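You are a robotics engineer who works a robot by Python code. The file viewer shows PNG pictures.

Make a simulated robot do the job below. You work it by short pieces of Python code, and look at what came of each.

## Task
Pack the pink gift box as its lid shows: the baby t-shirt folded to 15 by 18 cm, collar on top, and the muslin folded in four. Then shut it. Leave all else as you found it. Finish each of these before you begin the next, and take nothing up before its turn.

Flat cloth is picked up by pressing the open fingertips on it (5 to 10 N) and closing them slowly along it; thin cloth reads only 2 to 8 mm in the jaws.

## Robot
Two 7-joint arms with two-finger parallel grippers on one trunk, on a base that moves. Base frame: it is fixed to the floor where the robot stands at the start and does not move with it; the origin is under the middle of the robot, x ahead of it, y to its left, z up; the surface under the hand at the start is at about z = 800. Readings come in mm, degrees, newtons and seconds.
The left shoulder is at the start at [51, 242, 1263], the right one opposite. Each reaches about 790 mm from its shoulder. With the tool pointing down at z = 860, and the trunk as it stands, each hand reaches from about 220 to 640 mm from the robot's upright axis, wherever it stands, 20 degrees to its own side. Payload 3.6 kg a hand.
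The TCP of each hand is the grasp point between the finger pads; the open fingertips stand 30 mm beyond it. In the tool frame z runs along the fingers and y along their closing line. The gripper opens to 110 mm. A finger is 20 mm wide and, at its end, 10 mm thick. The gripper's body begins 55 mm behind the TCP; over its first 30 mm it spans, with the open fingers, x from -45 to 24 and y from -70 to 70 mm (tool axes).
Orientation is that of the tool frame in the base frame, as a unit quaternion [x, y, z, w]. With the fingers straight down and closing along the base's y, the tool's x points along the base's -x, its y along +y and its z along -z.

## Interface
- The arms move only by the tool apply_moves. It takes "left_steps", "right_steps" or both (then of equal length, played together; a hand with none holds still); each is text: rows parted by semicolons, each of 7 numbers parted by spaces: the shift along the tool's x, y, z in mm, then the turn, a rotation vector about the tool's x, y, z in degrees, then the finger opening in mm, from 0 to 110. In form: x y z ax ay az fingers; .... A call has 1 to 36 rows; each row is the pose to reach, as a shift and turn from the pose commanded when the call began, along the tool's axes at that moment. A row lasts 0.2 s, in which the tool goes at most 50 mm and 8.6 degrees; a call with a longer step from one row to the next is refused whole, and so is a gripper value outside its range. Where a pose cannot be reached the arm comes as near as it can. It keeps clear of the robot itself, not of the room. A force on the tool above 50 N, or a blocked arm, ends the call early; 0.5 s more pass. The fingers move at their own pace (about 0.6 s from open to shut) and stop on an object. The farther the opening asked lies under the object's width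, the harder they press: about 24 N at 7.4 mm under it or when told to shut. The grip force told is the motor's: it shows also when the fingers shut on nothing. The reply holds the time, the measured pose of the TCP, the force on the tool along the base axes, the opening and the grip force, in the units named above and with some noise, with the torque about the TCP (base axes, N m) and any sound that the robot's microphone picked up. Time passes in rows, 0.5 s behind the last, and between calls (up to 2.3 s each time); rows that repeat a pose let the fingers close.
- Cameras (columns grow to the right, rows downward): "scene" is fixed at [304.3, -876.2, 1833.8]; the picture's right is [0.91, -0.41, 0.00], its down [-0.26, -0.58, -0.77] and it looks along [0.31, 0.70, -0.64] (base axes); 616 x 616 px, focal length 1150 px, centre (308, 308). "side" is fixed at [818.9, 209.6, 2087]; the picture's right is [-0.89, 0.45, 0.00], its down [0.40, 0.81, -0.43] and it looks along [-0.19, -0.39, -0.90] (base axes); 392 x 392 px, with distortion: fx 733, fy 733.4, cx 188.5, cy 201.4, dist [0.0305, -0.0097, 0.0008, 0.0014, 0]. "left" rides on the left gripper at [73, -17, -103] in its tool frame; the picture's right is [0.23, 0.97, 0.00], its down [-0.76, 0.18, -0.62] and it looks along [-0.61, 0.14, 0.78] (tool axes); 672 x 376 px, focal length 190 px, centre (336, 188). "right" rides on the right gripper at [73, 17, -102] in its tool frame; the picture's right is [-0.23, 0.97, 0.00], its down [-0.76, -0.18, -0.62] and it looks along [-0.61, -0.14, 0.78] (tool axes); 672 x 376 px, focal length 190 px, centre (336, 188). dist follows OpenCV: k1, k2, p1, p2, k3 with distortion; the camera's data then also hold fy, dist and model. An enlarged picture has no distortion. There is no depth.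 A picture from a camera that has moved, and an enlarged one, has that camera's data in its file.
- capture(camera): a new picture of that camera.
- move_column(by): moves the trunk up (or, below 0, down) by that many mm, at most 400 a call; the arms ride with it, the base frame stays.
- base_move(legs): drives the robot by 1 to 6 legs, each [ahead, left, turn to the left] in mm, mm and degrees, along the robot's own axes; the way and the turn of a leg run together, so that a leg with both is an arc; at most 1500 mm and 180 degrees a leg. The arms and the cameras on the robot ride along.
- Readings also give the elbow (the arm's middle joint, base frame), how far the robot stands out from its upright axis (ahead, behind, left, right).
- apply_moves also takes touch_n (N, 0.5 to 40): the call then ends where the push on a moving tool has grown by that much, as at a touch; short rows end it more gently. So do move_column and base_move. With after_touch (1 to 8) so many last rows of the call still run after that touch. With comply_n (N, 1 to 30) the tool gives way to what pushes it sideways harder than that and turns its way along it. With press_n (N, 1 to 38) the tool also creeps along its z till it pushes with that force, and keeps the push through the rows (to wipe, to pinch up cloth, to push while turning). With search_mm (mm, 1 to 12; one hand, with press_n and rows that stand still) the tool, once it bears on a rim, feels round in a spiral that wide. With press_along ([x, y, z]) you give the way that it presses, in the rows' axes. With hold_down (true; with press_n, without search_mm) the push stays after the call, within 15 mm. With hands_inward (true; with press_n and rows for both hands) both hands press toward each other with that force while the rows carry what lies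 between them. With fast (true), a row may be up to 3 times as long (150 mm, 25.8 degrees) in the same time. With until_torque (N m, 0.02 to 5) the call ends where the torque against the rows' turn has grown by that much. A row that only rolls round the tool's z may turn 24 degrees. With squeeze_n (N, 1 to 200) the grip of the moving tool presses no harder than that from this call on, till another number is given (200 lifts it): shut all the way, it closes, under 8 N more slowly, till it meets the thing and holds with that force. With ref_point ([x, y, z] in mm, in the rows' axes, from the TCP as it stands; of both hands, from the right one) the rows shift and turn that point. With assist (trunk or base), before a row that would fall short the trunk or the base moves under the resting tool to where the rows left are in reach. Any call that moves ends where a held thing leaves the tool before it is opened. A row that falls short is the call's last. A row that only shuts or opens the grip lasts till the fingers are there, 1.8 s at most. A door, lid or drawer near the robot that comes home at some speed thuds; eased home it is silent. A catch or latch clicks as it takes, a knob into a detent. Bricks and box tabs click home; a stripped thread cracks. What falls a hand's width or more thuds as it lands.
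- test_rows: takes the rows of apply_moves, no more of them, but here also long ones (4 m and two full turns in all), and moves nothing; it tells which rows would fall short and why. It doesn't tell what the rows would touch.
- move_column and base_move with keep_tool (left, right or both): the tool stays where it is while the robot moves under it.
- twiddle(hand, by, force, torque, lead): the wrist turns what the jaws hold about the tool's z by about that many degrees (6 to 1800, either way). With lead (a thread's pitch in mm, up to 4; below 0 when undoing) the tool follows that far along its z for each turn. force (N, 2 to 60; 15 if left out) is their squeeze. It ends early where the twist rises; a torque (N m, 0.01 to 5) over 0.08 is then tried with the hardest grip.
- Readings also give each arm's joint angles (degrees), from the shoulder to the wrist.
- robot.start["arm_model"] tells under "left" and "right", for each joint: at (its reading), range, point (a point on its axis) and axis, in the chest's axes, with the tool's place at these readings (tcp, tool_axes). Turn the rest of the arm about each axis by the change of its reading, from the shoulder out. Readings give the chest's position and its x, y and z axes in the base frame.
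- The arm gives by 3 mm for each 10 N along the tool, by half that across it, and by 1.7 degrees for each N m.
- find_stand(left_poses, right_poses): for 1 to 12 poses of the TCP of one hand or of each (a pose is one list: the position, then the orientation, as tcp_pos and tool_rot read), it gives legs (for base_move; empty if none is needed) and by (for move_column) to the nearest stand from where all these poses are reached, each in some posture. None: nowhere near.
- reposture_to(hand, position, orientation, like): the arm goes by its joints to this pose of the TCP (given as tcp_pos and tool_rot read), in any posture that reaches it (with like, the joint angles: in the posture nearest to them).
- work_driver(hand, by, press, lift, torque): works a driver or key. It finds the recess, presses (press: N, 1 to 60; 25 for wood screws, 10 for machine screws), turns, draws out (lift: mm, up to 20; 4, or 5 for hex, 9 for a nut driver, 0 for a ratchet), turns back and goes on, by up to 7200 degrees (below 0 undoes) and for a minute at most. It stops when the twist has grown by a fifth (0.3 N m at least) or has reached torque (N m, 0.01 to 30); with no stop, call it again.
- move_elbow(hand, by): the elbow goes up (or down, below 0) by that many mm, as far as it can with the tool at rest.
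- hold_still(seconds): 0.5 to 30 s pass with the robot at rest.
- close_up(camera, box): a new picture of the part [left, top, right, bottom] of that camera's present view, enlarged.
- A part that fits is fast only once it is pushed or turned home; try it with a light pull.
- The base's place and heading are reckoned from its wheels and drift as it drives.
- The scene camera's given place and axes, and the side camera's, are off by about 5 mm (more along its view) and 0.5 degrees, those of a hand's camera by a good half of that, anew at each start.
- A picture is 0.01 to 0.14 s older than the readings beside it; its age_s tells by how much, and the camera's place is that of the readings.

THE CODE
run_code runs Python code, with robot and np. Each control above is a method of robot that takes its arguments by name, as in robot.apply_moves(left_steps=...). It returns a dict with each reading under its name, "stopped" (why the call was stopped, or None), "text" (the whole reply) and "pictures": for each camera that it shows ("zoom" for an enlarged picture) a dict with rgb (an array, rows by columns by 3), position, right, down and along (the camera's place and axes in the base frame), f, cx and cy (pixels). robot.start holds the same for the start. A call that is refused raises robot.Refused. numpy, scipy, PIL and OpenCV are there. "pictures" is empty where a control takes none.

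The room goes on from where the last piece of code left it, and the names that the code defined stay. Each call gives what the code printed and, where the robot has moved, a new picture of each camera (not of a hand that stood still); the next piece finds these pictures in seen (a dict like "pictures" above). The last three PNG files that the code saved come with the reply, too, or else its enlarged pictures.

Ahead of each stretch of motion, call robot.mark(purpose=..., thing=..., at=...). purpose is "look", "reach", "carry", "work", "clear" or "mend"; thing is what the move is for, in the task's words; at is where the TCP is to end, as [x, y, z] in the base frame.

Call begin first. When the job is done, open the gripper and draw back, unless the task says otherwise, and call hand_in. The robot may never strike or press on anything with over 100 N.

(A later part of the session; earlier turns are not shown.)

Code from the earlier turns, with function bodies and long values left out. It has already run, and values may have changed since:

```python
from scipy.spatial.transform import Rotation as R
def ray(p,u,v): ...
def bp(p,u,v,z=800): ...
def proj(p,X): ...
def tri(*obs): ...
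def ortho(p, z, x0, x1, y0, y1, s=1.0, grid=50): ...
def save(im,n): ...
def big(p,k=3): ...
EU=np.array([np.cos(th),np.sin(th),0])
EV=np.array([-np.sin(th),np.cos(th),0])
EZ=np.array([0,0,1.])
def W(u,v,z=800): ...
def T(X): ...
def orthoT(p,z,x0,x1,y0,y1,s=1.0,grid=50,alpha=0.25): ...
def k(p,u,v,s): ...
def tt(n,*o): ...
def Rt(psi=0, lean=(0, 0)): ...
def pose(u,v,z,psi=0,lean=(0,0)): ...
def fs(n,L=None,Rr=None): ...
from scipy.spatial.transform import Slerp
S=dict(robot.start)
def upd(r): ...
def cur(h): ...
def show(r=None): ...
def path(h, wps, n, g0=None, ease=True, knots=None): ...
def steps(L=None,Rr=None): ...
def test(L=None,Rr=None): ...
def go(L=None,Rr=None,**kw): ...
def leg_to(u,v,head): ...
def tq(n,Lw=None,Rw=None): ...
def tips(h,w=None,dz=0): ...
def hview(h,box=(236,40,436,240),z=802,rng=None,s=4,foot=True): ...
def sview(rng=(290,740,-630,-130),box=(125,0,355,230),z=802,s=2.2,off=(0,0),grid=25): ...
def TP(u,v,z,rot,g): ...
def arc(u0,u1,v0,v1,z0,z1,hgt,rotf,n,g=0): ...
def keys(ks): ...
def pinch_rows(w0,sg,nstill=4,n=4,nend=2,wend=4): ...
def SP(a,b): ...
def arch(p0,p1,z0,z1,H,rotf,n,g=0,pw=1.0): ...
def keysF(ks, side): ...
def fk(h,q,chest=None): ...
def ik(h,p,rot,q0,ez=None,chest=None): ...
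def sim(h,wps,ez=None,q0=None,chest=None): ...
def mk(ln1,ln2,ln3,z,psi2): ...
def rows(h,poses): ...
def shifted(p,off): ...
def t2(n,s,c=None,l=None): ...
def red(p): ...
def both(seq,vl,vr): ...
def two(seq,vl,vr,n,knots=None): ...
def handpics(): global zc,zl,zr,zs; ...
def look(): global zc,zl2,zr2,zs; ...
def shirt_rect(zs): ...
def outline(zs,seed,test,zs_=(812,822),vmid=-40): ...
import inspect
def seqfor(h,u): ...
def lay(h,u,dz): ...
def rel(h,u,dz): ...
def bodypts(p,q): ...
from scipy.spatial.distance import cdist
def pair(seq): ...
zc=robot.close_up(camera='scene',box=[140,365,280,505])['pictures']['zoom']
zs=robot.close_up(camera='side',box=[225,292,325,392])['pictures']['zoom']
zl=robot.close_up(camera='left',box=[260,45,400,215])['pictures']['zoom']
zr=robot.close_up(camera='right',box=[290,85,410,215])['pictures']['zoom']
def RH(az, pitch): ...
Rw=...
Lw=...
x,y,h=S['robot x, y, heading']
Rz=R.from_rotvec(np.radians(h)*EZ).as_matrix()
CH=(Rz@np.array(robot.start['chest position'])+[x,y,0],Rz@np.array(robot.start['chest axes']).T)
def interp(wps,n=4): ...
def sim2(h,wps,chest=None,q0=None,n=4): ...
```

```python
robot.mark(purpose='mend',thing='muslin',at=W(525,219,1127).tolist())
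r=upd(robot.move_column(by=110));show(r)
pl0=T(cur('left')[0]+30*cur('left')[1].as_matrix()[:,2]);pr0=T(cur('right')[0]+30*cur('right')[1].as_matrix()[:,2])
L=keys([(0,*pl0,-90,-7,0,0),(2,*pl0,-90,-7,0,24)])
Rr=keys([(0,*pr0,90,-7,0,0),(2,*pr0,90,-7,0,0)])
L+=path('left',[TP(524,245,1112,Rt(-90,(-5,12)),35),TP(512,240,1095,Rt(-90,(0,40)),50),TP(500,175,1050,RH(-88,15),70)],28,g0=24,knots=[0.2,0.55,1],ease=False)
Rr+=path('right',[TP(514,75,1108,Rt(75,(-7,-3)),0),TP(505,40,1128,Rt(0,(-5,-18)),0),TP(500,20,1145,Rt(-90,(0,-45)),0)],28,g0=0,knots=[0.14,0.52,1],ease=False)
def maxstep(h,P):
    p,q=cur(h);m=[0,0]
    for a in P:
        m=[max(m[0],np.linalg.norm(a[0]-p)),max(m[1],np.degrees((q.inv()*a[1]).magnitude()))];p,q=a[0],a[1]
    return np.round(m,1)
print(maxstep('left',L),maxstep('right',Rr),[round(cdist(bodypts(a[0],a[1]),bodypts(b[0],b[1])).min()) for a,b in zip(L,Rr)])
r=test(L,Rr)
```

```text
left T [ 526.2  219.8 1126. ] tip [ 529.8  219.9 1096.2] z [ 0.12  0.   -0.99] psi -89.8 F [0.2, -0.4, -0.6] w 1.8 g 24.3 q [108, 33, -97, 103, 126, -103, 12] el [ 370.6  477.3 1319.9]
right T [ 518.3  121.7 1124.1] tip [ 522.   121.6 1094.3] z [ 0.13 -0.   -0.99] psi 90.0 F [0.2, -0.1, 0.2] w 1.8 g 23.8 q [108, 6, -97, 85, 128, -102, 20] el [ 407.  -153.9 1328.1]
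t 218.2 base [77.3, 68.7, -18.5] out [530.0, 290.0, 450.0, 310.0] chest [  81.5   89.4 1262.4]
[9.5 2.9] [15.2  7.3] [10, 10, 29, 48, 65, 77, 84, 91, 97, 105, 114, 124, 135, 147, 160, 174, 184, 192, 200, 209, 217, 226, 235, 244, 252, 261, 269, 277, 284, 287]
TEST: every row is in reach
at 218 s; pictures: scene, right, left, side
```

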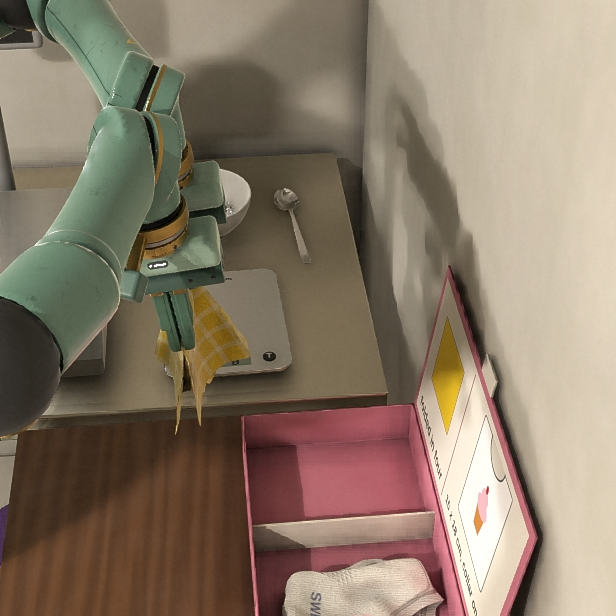

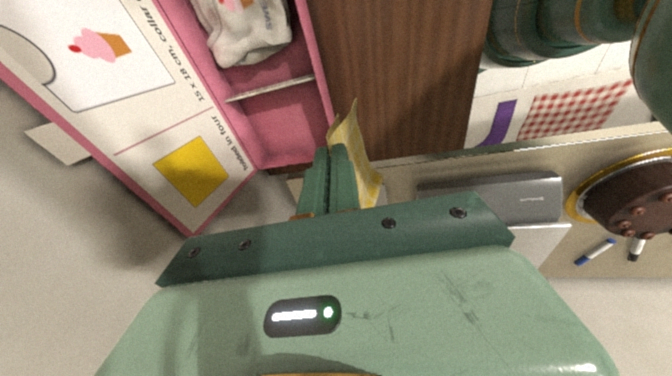

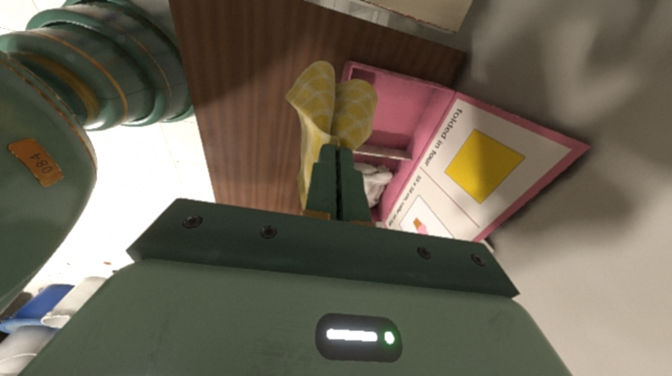

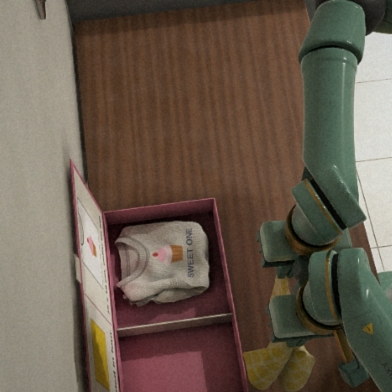

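```python
robot.mark(purpose='mend',thing='muslin',at=L[-1][0].tolist())
go(L,Rr)
zl=robot.close_up(camera='left',box=[156,0,516,300])['pictures']['zoom'];save(big(zl,2),'a.png')
zr=robot.close_up(camera='right',box=[156,0,516,240])['pictures']['zoom'];save(big(zr,2),'b.png')
zc=robot.close_up(camera='scene',box=[20,300,336,616])['pictures']['zoom'];save(big(zc,2),'c.png')
```

```text
left T [ 498.2  203.2 1059.5] tip [ 499.1  174.2 1051.6] z [ 0.03 -0.96 -0.26] psi -87.0 F [0.4, 0.3, -0.1] w 69.6 g 0.1 q [55, 53, -64, 102, 152, -53, -65] el [ 265.3  565.5 1138. ]
right T [ 500.2   -1.7 1167.9] tip [ 500.1   19.6 1146.7] z [-0.    0.71 -0.71] psi -90.5 F [0.4, -1.8, 0.6] w 2.1 g 23.7 q [119, 46, -114, 108, 151, -52, 144] el [ 320.5 -358.8 1347. ]
t 224.7 base [77.3, 68.7, -18.5] out [510.0, 290.0, 550.0, 520.0] chest [  80.5   88.8 1264.4]
at 226 s; pictures: scene, right, left, side, a.png, b.png, c.png
```

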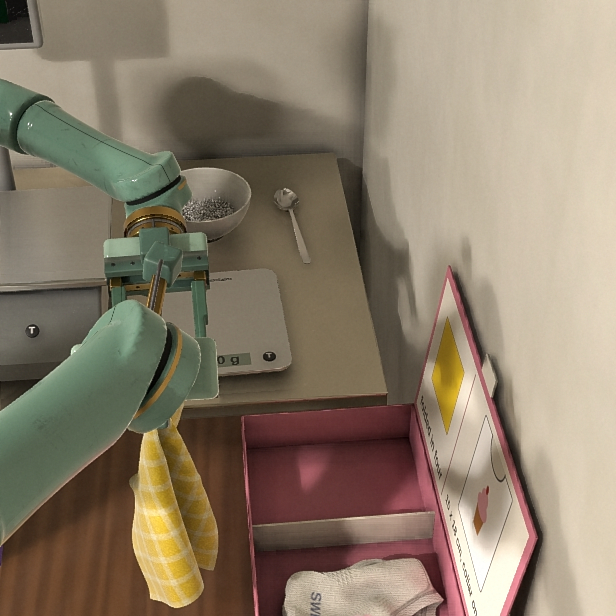

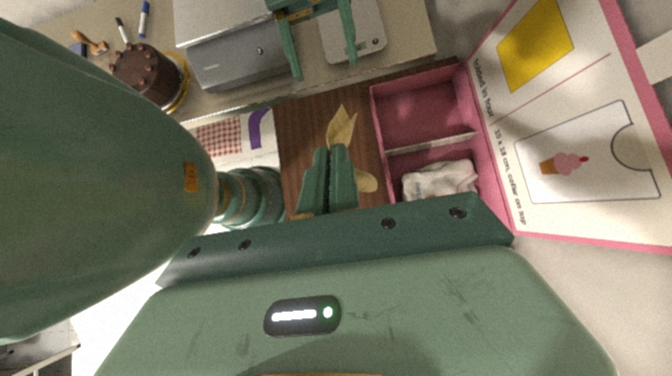

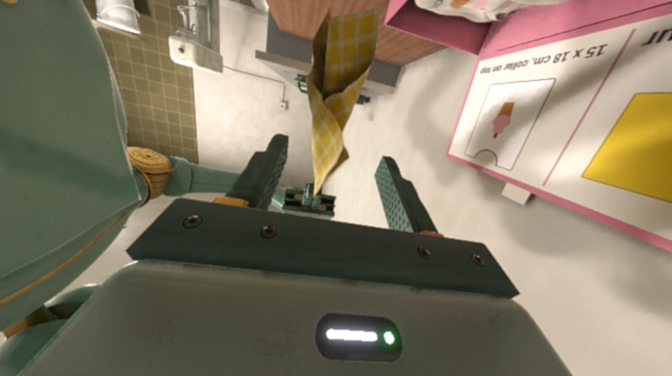

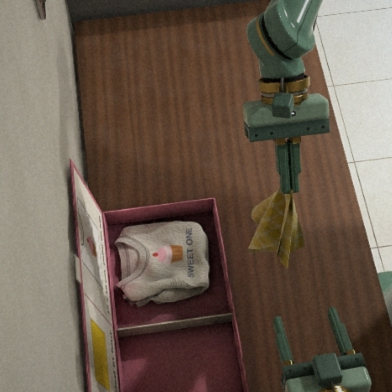

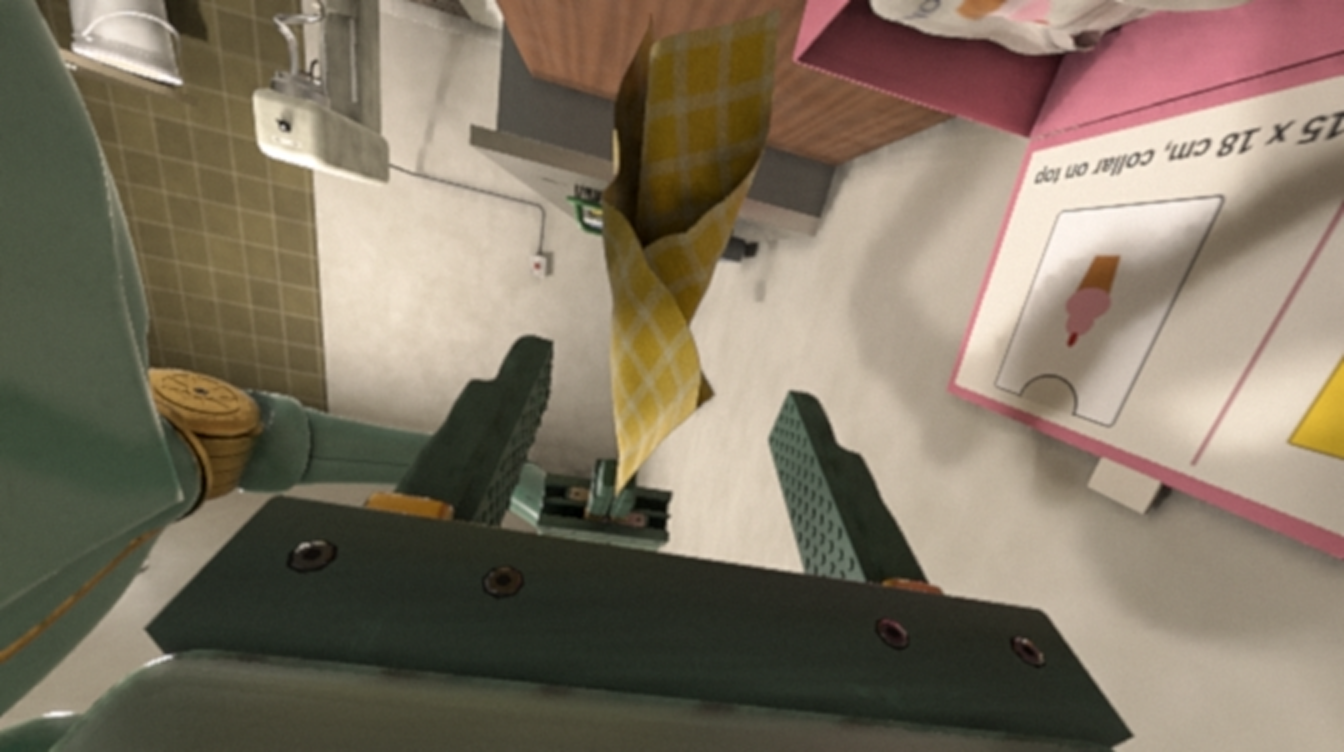

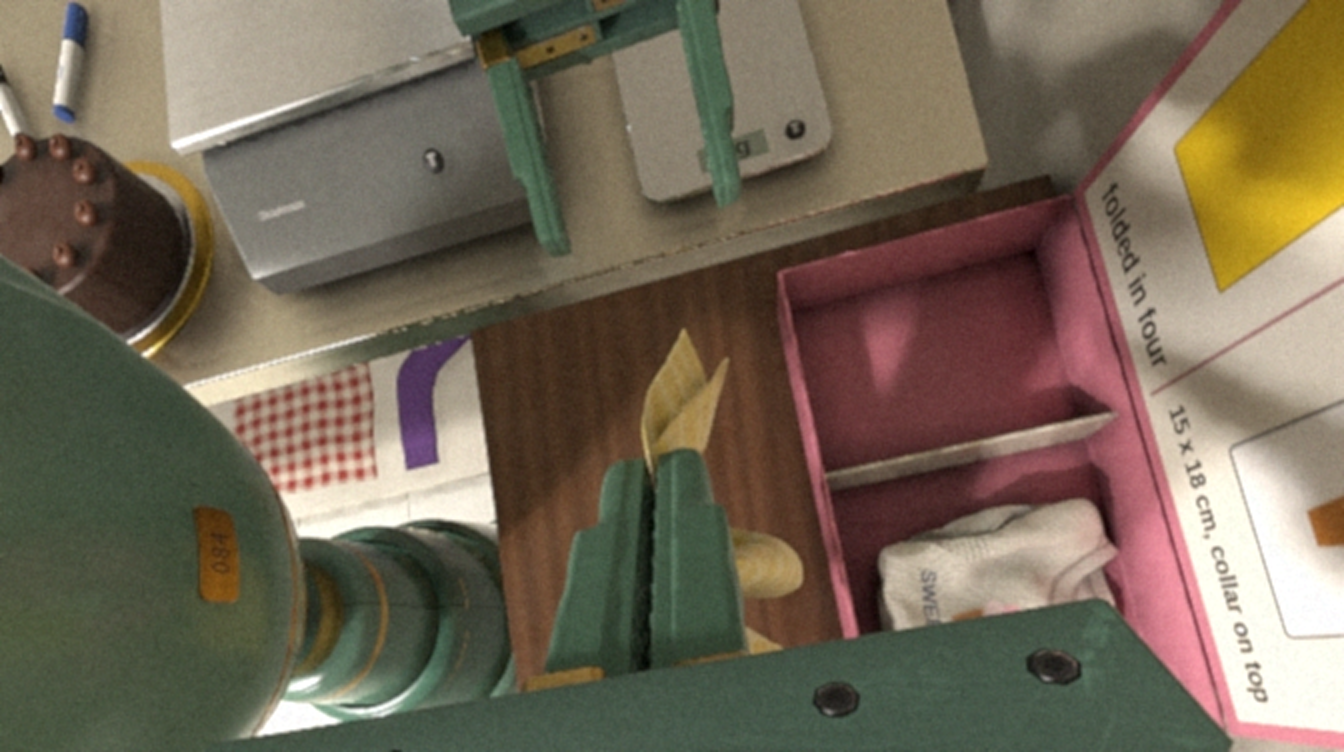

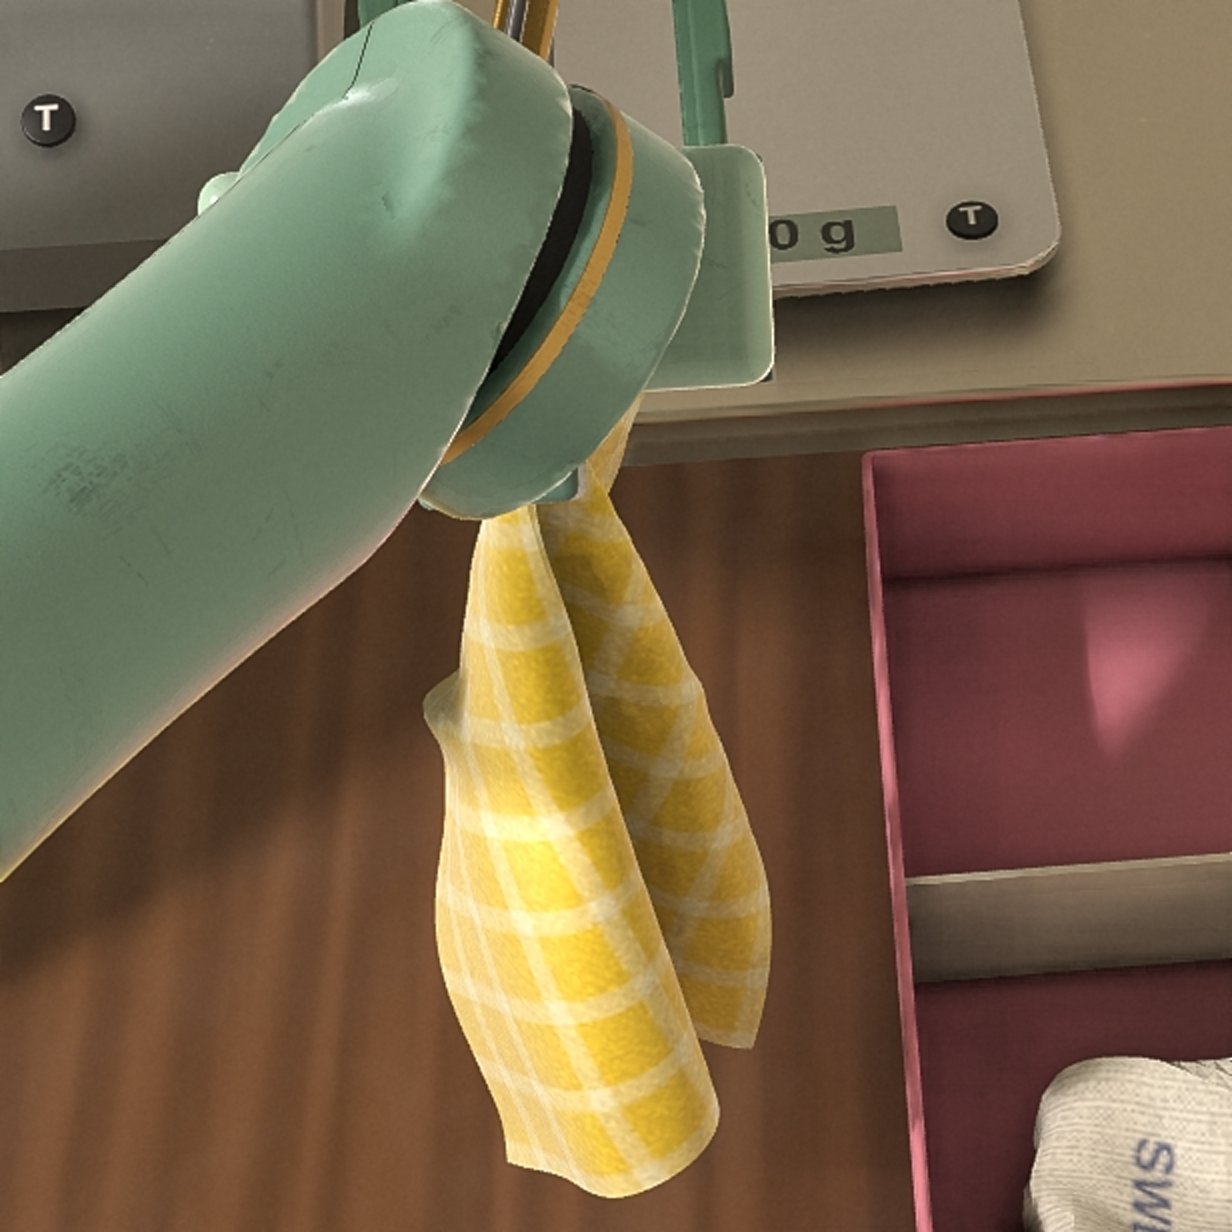

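```python
zl=robot.close_up(camera='left',box=[270,70,400,205])['pictures']['zoom'];save(big(zl,2),'a.png')
zr=robot.close_up(camera='right',box=[295,90,395,165])['pictures']['zoom'];save(big(zr,2),'b.png')
zs=robot.close_up(camera='side',box=[235,180,330,275])['pictures']['zoom'];save(big(zs,3),'c.png')
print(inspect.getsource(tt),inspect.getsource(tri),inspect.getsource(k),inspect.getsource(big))
```

```text
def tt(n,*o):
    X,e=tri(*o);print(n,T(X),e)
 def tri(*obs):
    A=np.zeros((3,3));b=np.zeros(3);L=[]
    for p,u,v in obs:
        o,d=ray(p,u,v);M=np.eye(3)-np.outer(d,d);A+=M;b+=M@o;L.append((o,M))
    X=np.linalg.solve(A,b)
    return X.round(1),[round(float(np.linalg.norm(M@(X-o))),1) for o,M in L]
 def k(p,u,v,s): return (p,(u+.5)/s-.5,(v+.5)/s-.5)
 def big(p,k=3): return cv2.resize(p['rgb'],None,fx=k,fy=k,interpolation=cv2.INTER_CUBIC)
at 228 s; pictures: a.png, b.png, c.png
```

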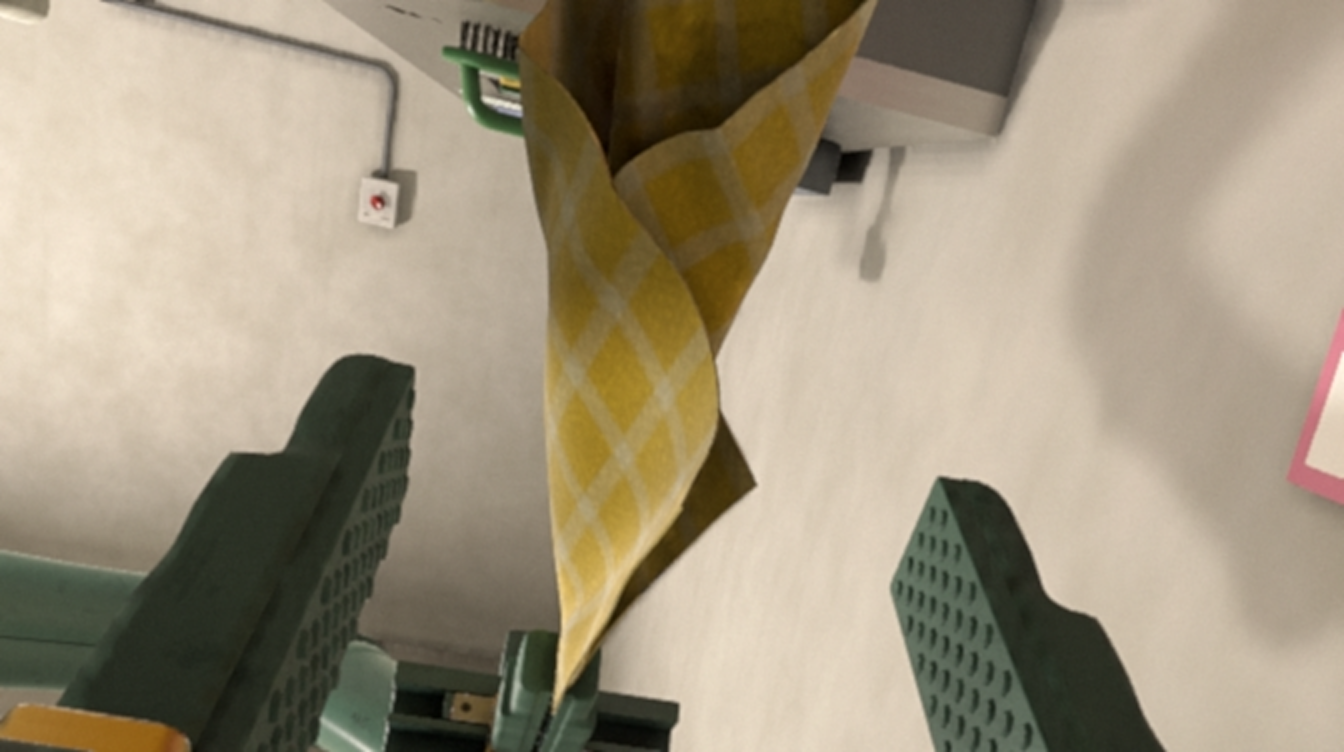

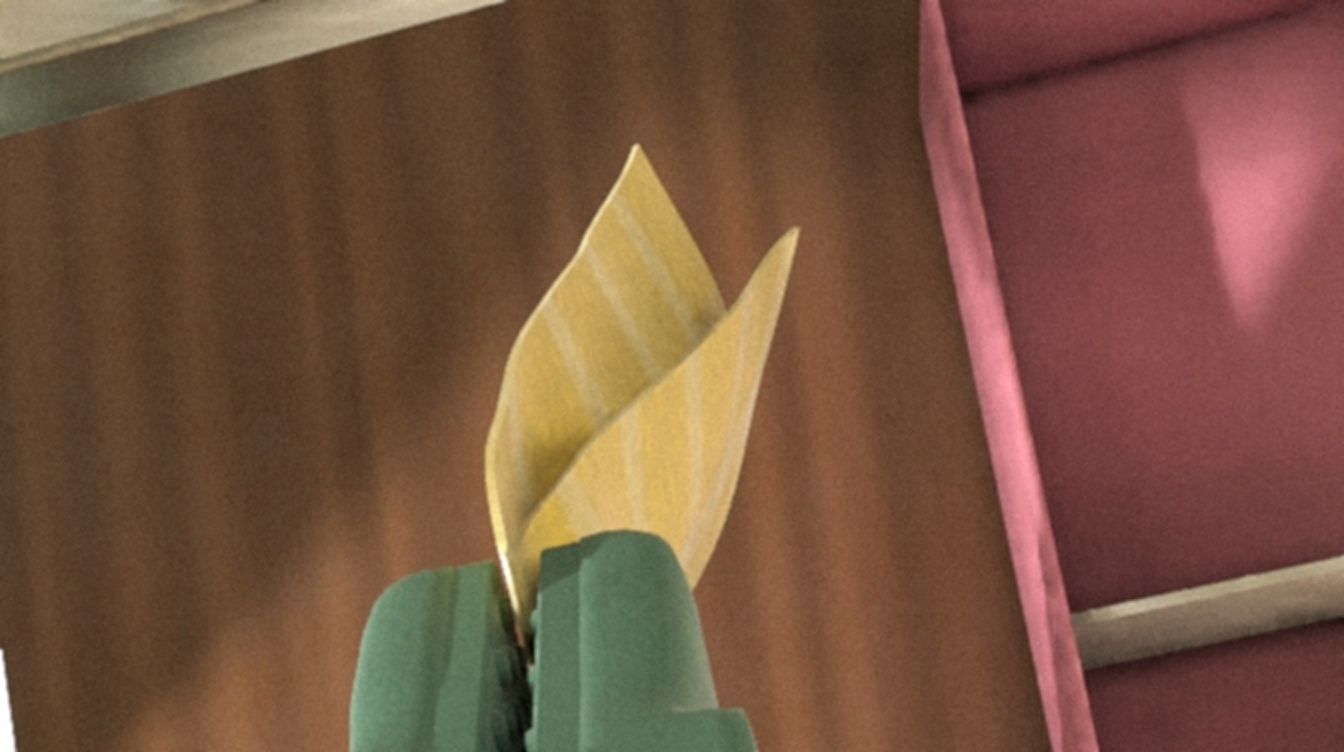

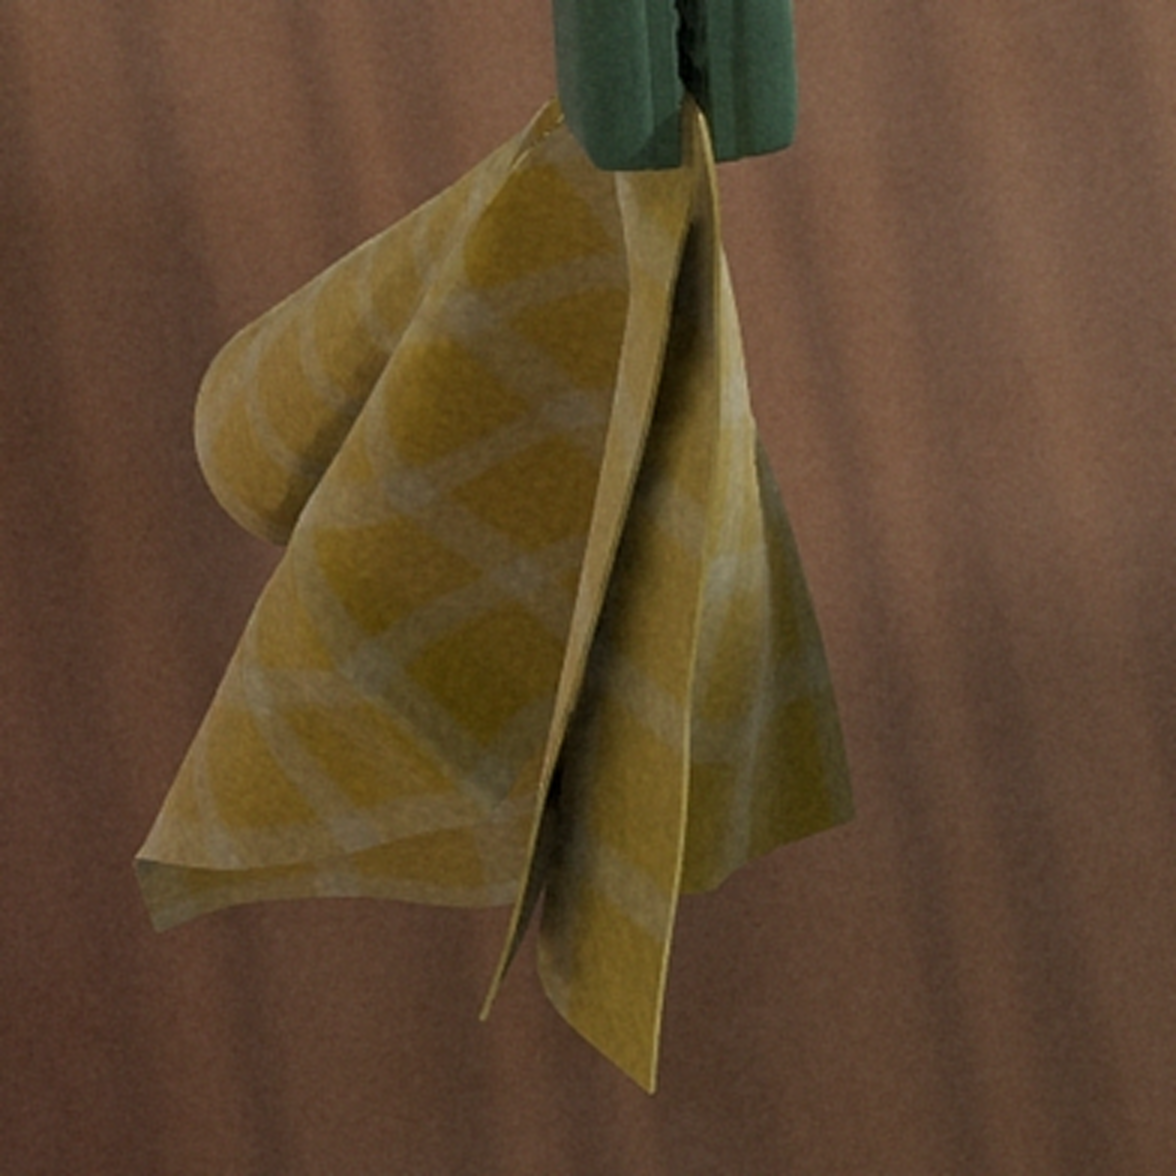

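```python
tt('near corner LR',k(zl,682,510,2),k(zr,637,145,2));tt('far corner LR',k(zl,757,486,2),k(zr,798,228,2))
tt('near corner LS',k(zl,682,510,2),k(zs,652,1093,3));tt('far corner LS',k(zl,757,486,2),k(zs,484,1020,3))
tt('near corner RS',k(zr,637,145,2),k(zs,652,1093,3));tt('far corner RS',k(zr,798,228,2),k(zs,484,1020,3))
tt('pinch top LR',k(zl,557,708,2),k(zr,521,645,2));tt('pinch top LS',k(zl,557,708,2),k(zs,692,97,3))
# side edge of the near ply: first stripe crossings
for nm,px in (('edge1',(714,430)),('edge2',(716,370)),('edge3',(690,290)),('edge4',(612,178))):
    o,d=ray(*k(zl,*px,2));print(nm,[T(o+d*s) for s in (170,190,210)])
print(T(zl['position']),T(zr['position']))
```

```text
near corner LR [ 509.9  106.5 1072.1] [1.1, 1.1]
far corner LR [ 527.    94.2 1066.6] [1.0, 1.0]
near corner LS [ 512.2  102.8 1073.1] [0.7, 0.7]
far corner LS [ 529.6   89.1 1067.8] [0.4, 0.4]
near corner RS [ 511.   103.9 1075.2] [2.2, 2.2]
far corner RS [ 528.2   90.8 1071.1] [2.4, 2.4]
pinch top LR [ 499.9   17.8 1166.5] [1.0, 1.0]
pinch top LS [ 501.8   18.1 1166. ] [0.9, 0.9]
edge1 [array([ 505.1,  155.9, 1045.8]), array([ 508.4,  136.5, 1049.2]), array([ 511.8,  117.1, 1052.7])]
edge2 [array([ 503.4,  154.3, 1037. ]), array([ 506.6,  134.7, 1039.4]), array([ 509.7,  115.1, 1041.9])]
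edge3 [array([ 497. ,  152.5, 1026.6]), array([ 499.4,  132.6, 1027.8]), array([ 501.8,  112.8, 1029. ])]
edge4 [array([ 482.5,  151.1, 1014.1]), array([ 483.1,  131.1, 1013.9]), array([ 483.8,  111.1, 1013.6])]
[ 476.7  320.9 1016.4] [ 517.9  -21.8 1291.9]
at 228 s; pictures: none, as the robot has not moved
```

```python
qg=RH(-100,40);M=qg.as_matrix()
cn,cf=W(510.5,105.5,1072.3),W(527.5,93,1067)
print('tool axes',[np.round([M[:,i]@EU,M[:,i]@EV,M[2,i]],2) for i in range(3)])
mid=0.5*(cn+cf)
pg=mid-qg.apply([10.5,2,8])
print('corners in tool',qg.inv().apply(cn-pg).round(1),qg.inv().apply(cf-pg).round(1),'apex',qg.inv().apply(W(500,18,1166)-pg).round(1))
L=path('left',[(pg-qg.apply([0,0,48]),qg,58),(pg,qg,50)],10,g0=70,knots=[0.62,1])
print(maxstep('left',L));r=test(L)
if 'every row' in r['text']:
    robot.mark(purpose='mend',thing='muslin',at=pg.tolist())
    go(L)
    zl=robot.close_up(camera='left',box=[236,70,436,230])['pictures']['zoom'];save(big(zl,2),'a.png')
    zr=robot.close_up(camera='right',box=[275,60,415,165])['pictures']['zoom'];save(big(zr,2),'b.png')
    zs=robot.close_up(camera='side',box=[235,200,335,300])['pictures']['zoom'];save(big(zs,2),'c.png')
```

```text
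tool axes [array([ 0.11,  0.63, -0.77]), array([ 0.98, -0.17, -0.  ]), array([-0.13, -0.75, -0.64])]
corners in tool [11.5 -7.5  2.7] [ 9.5 11.5 13.3] apex [-116.9   -2.6    9.9]
[18.2  5.6]
TEST: every row is in reach
left T [ 517.3   99.3 1082.8] tip [ 513.3   76.5 1063.7] z [-0.13 -0.76 -0.64] psi -99.9 F [0.4, -0.3, -0.4] w 49.8 g 0.0 q [80, 33, -80, 93, 133, -66, -34] el [ 369.2  475.6 1197. ]
right T [ 500.3   -1.4 1167.8] tip [ 500.3   19.8 1146.6] z [-0.    0.71 -0.71] psi -90.3 F [0.5, -1.9, 0.6] w 2.1 g 24.6 q [119, 46, -114, 108, 151, -52, 144] el [ 320.4 -358.7 1347.9]
t 230.4 base [77.3, 68.7, -18.5] out [550.0, 290.0, 450.0, 520.0] chest [  80.4   88.9 1264.4]
at 230 s; pictures: scene, left, side, a.png, b.png, c.png
```

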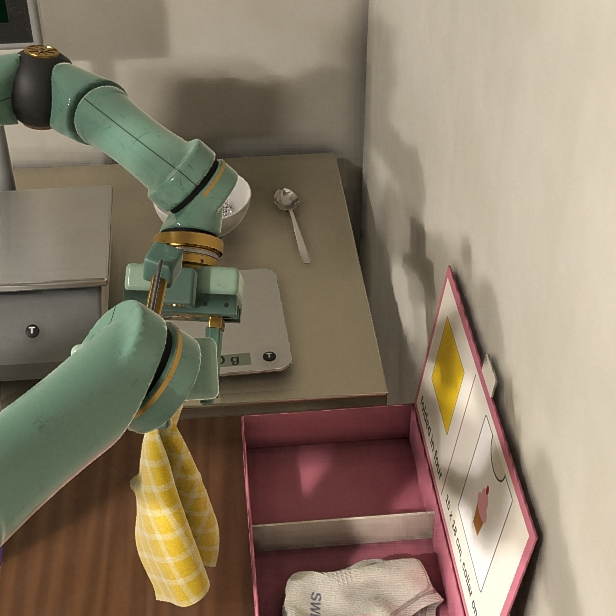

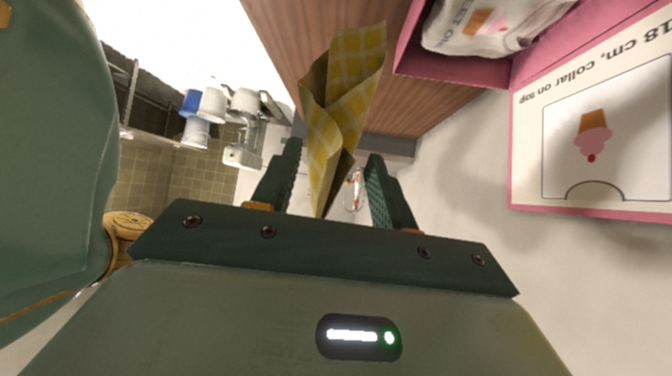

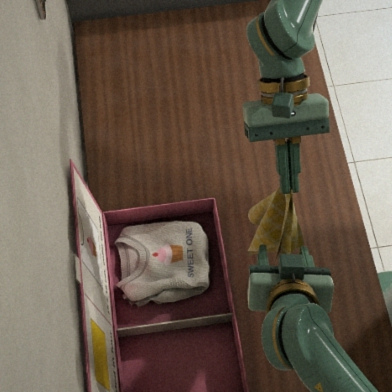

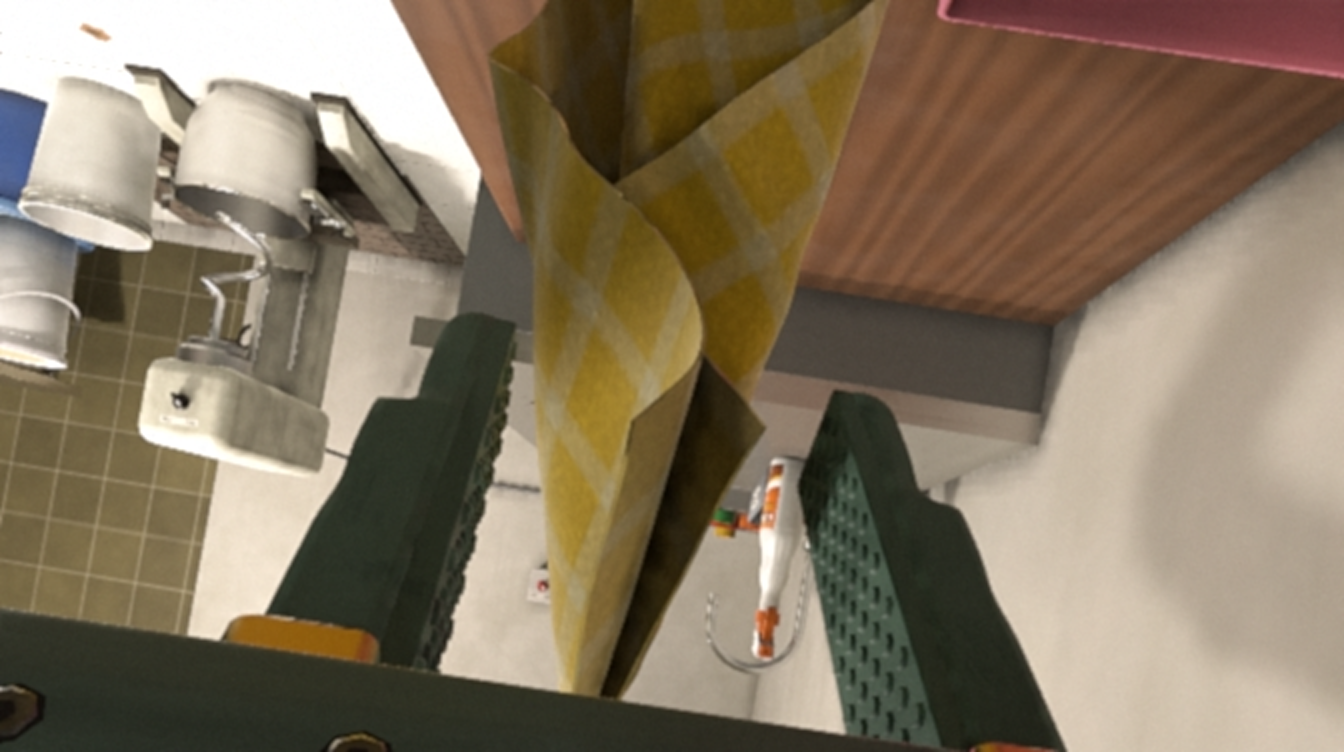

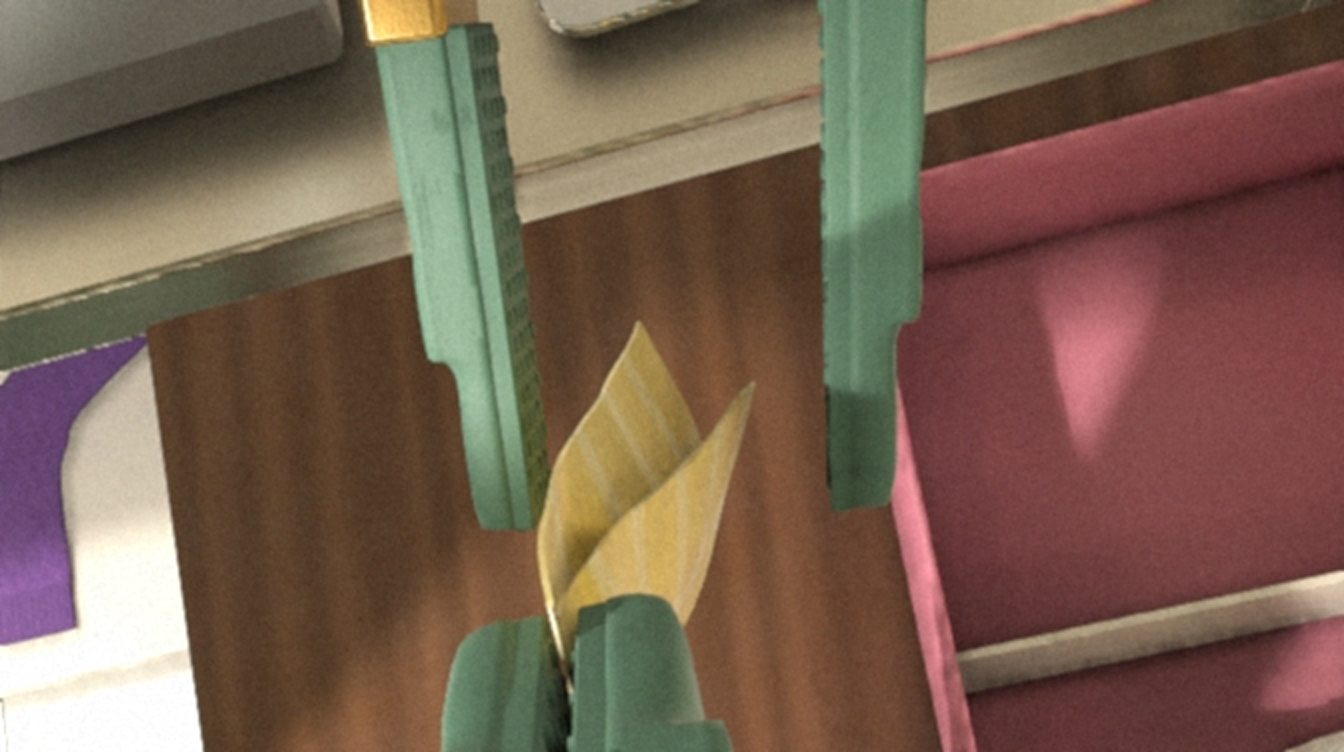

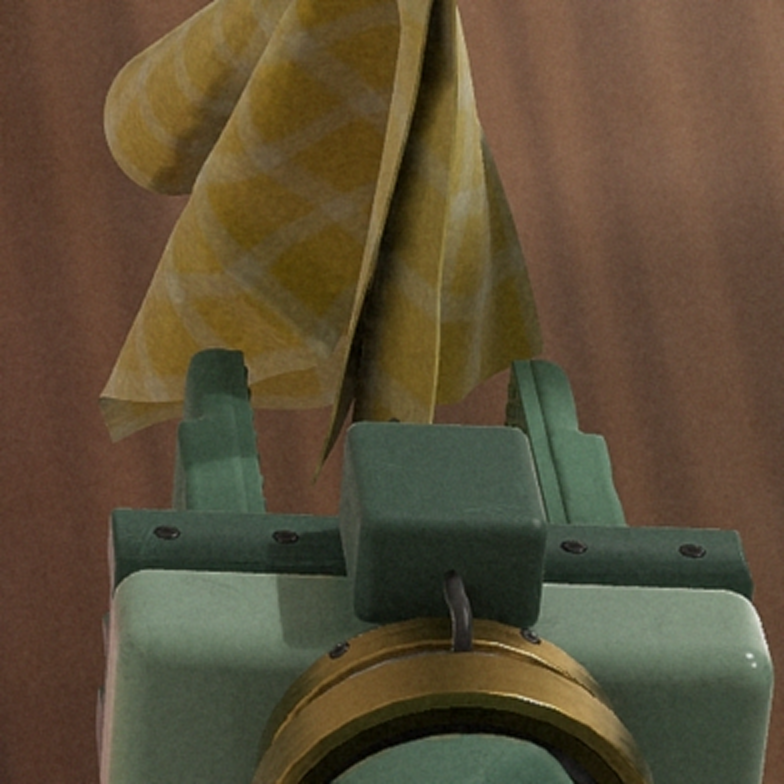

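```python
tt('near',k(zl,634,416,2),k(zr,639,322,2));tt('far',k(zl,765,428,2),k(zr,755,382,2))
p,q=cur('left')
for o in ((k(zl,634,416,2),k(zr,639,322,2)),(k(zl,765,428,2),k(zr,755,382,2))): print(q.inv().apply(tri(*o)[0]-p).round(1))
r=upd(robot.apply_moves(left_steps='; '.join('0 0 0 0 0 0 %d'%g for g in (38,26,14,0,0))));show(r)
zl=robot.close_up(camera='left',box=[266,70,406,200])['pictures']['zoom'];save(big(zl,2),'a.png')
zr=robot.close_up(camera='right',box=[275,60,415,165])['pictures']['zoom'];save(big(zr,2),'b.png')
zs=robot.close_up(camera='side',box=[235,180,335,280])['pictures']['zoom'];save(big(zs,2),'c.png')
```

```text
near [ 508.6  106.3 1071.2] [1.3, 1.3]
far [ 526.5   93.1 1067.1] [1.6, 1.6]
[12.4 -9.8  3.3]
[ 9.2 10.1 13.5]
left T [ 516.7   99.6 1082.5] tip [ 512.9   76.8 1063.4] z [-0.13 -0.76 -0.64] psi -100.4 F [0.6, -0.5, -0.1] w 2.1 g 24.2 q [80, 33, -80, 94, 132, -66, -34] el [ 368.9  476.7 1197. ]
right T [ 500.2   -1.5 1167.7] tip [ 500.2   19.8 1146.5] z [-0.    0.71 -0.71] psi -90.3 F [0.6, -2.0, 0.5] w 2.1 g 23.3 q [119, 46, -114, 108, 151, -52, 144] el [ 320.4 -358.8 1346.9]
t 232.6 base [77.3, 68.7, -18.5] out [550.0, 290.0, 460.0, 520.0] chest [  80.4   89.  1264.4]
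at 233 s; pictures: scene, left, side, a.png, b.png, c.png
```

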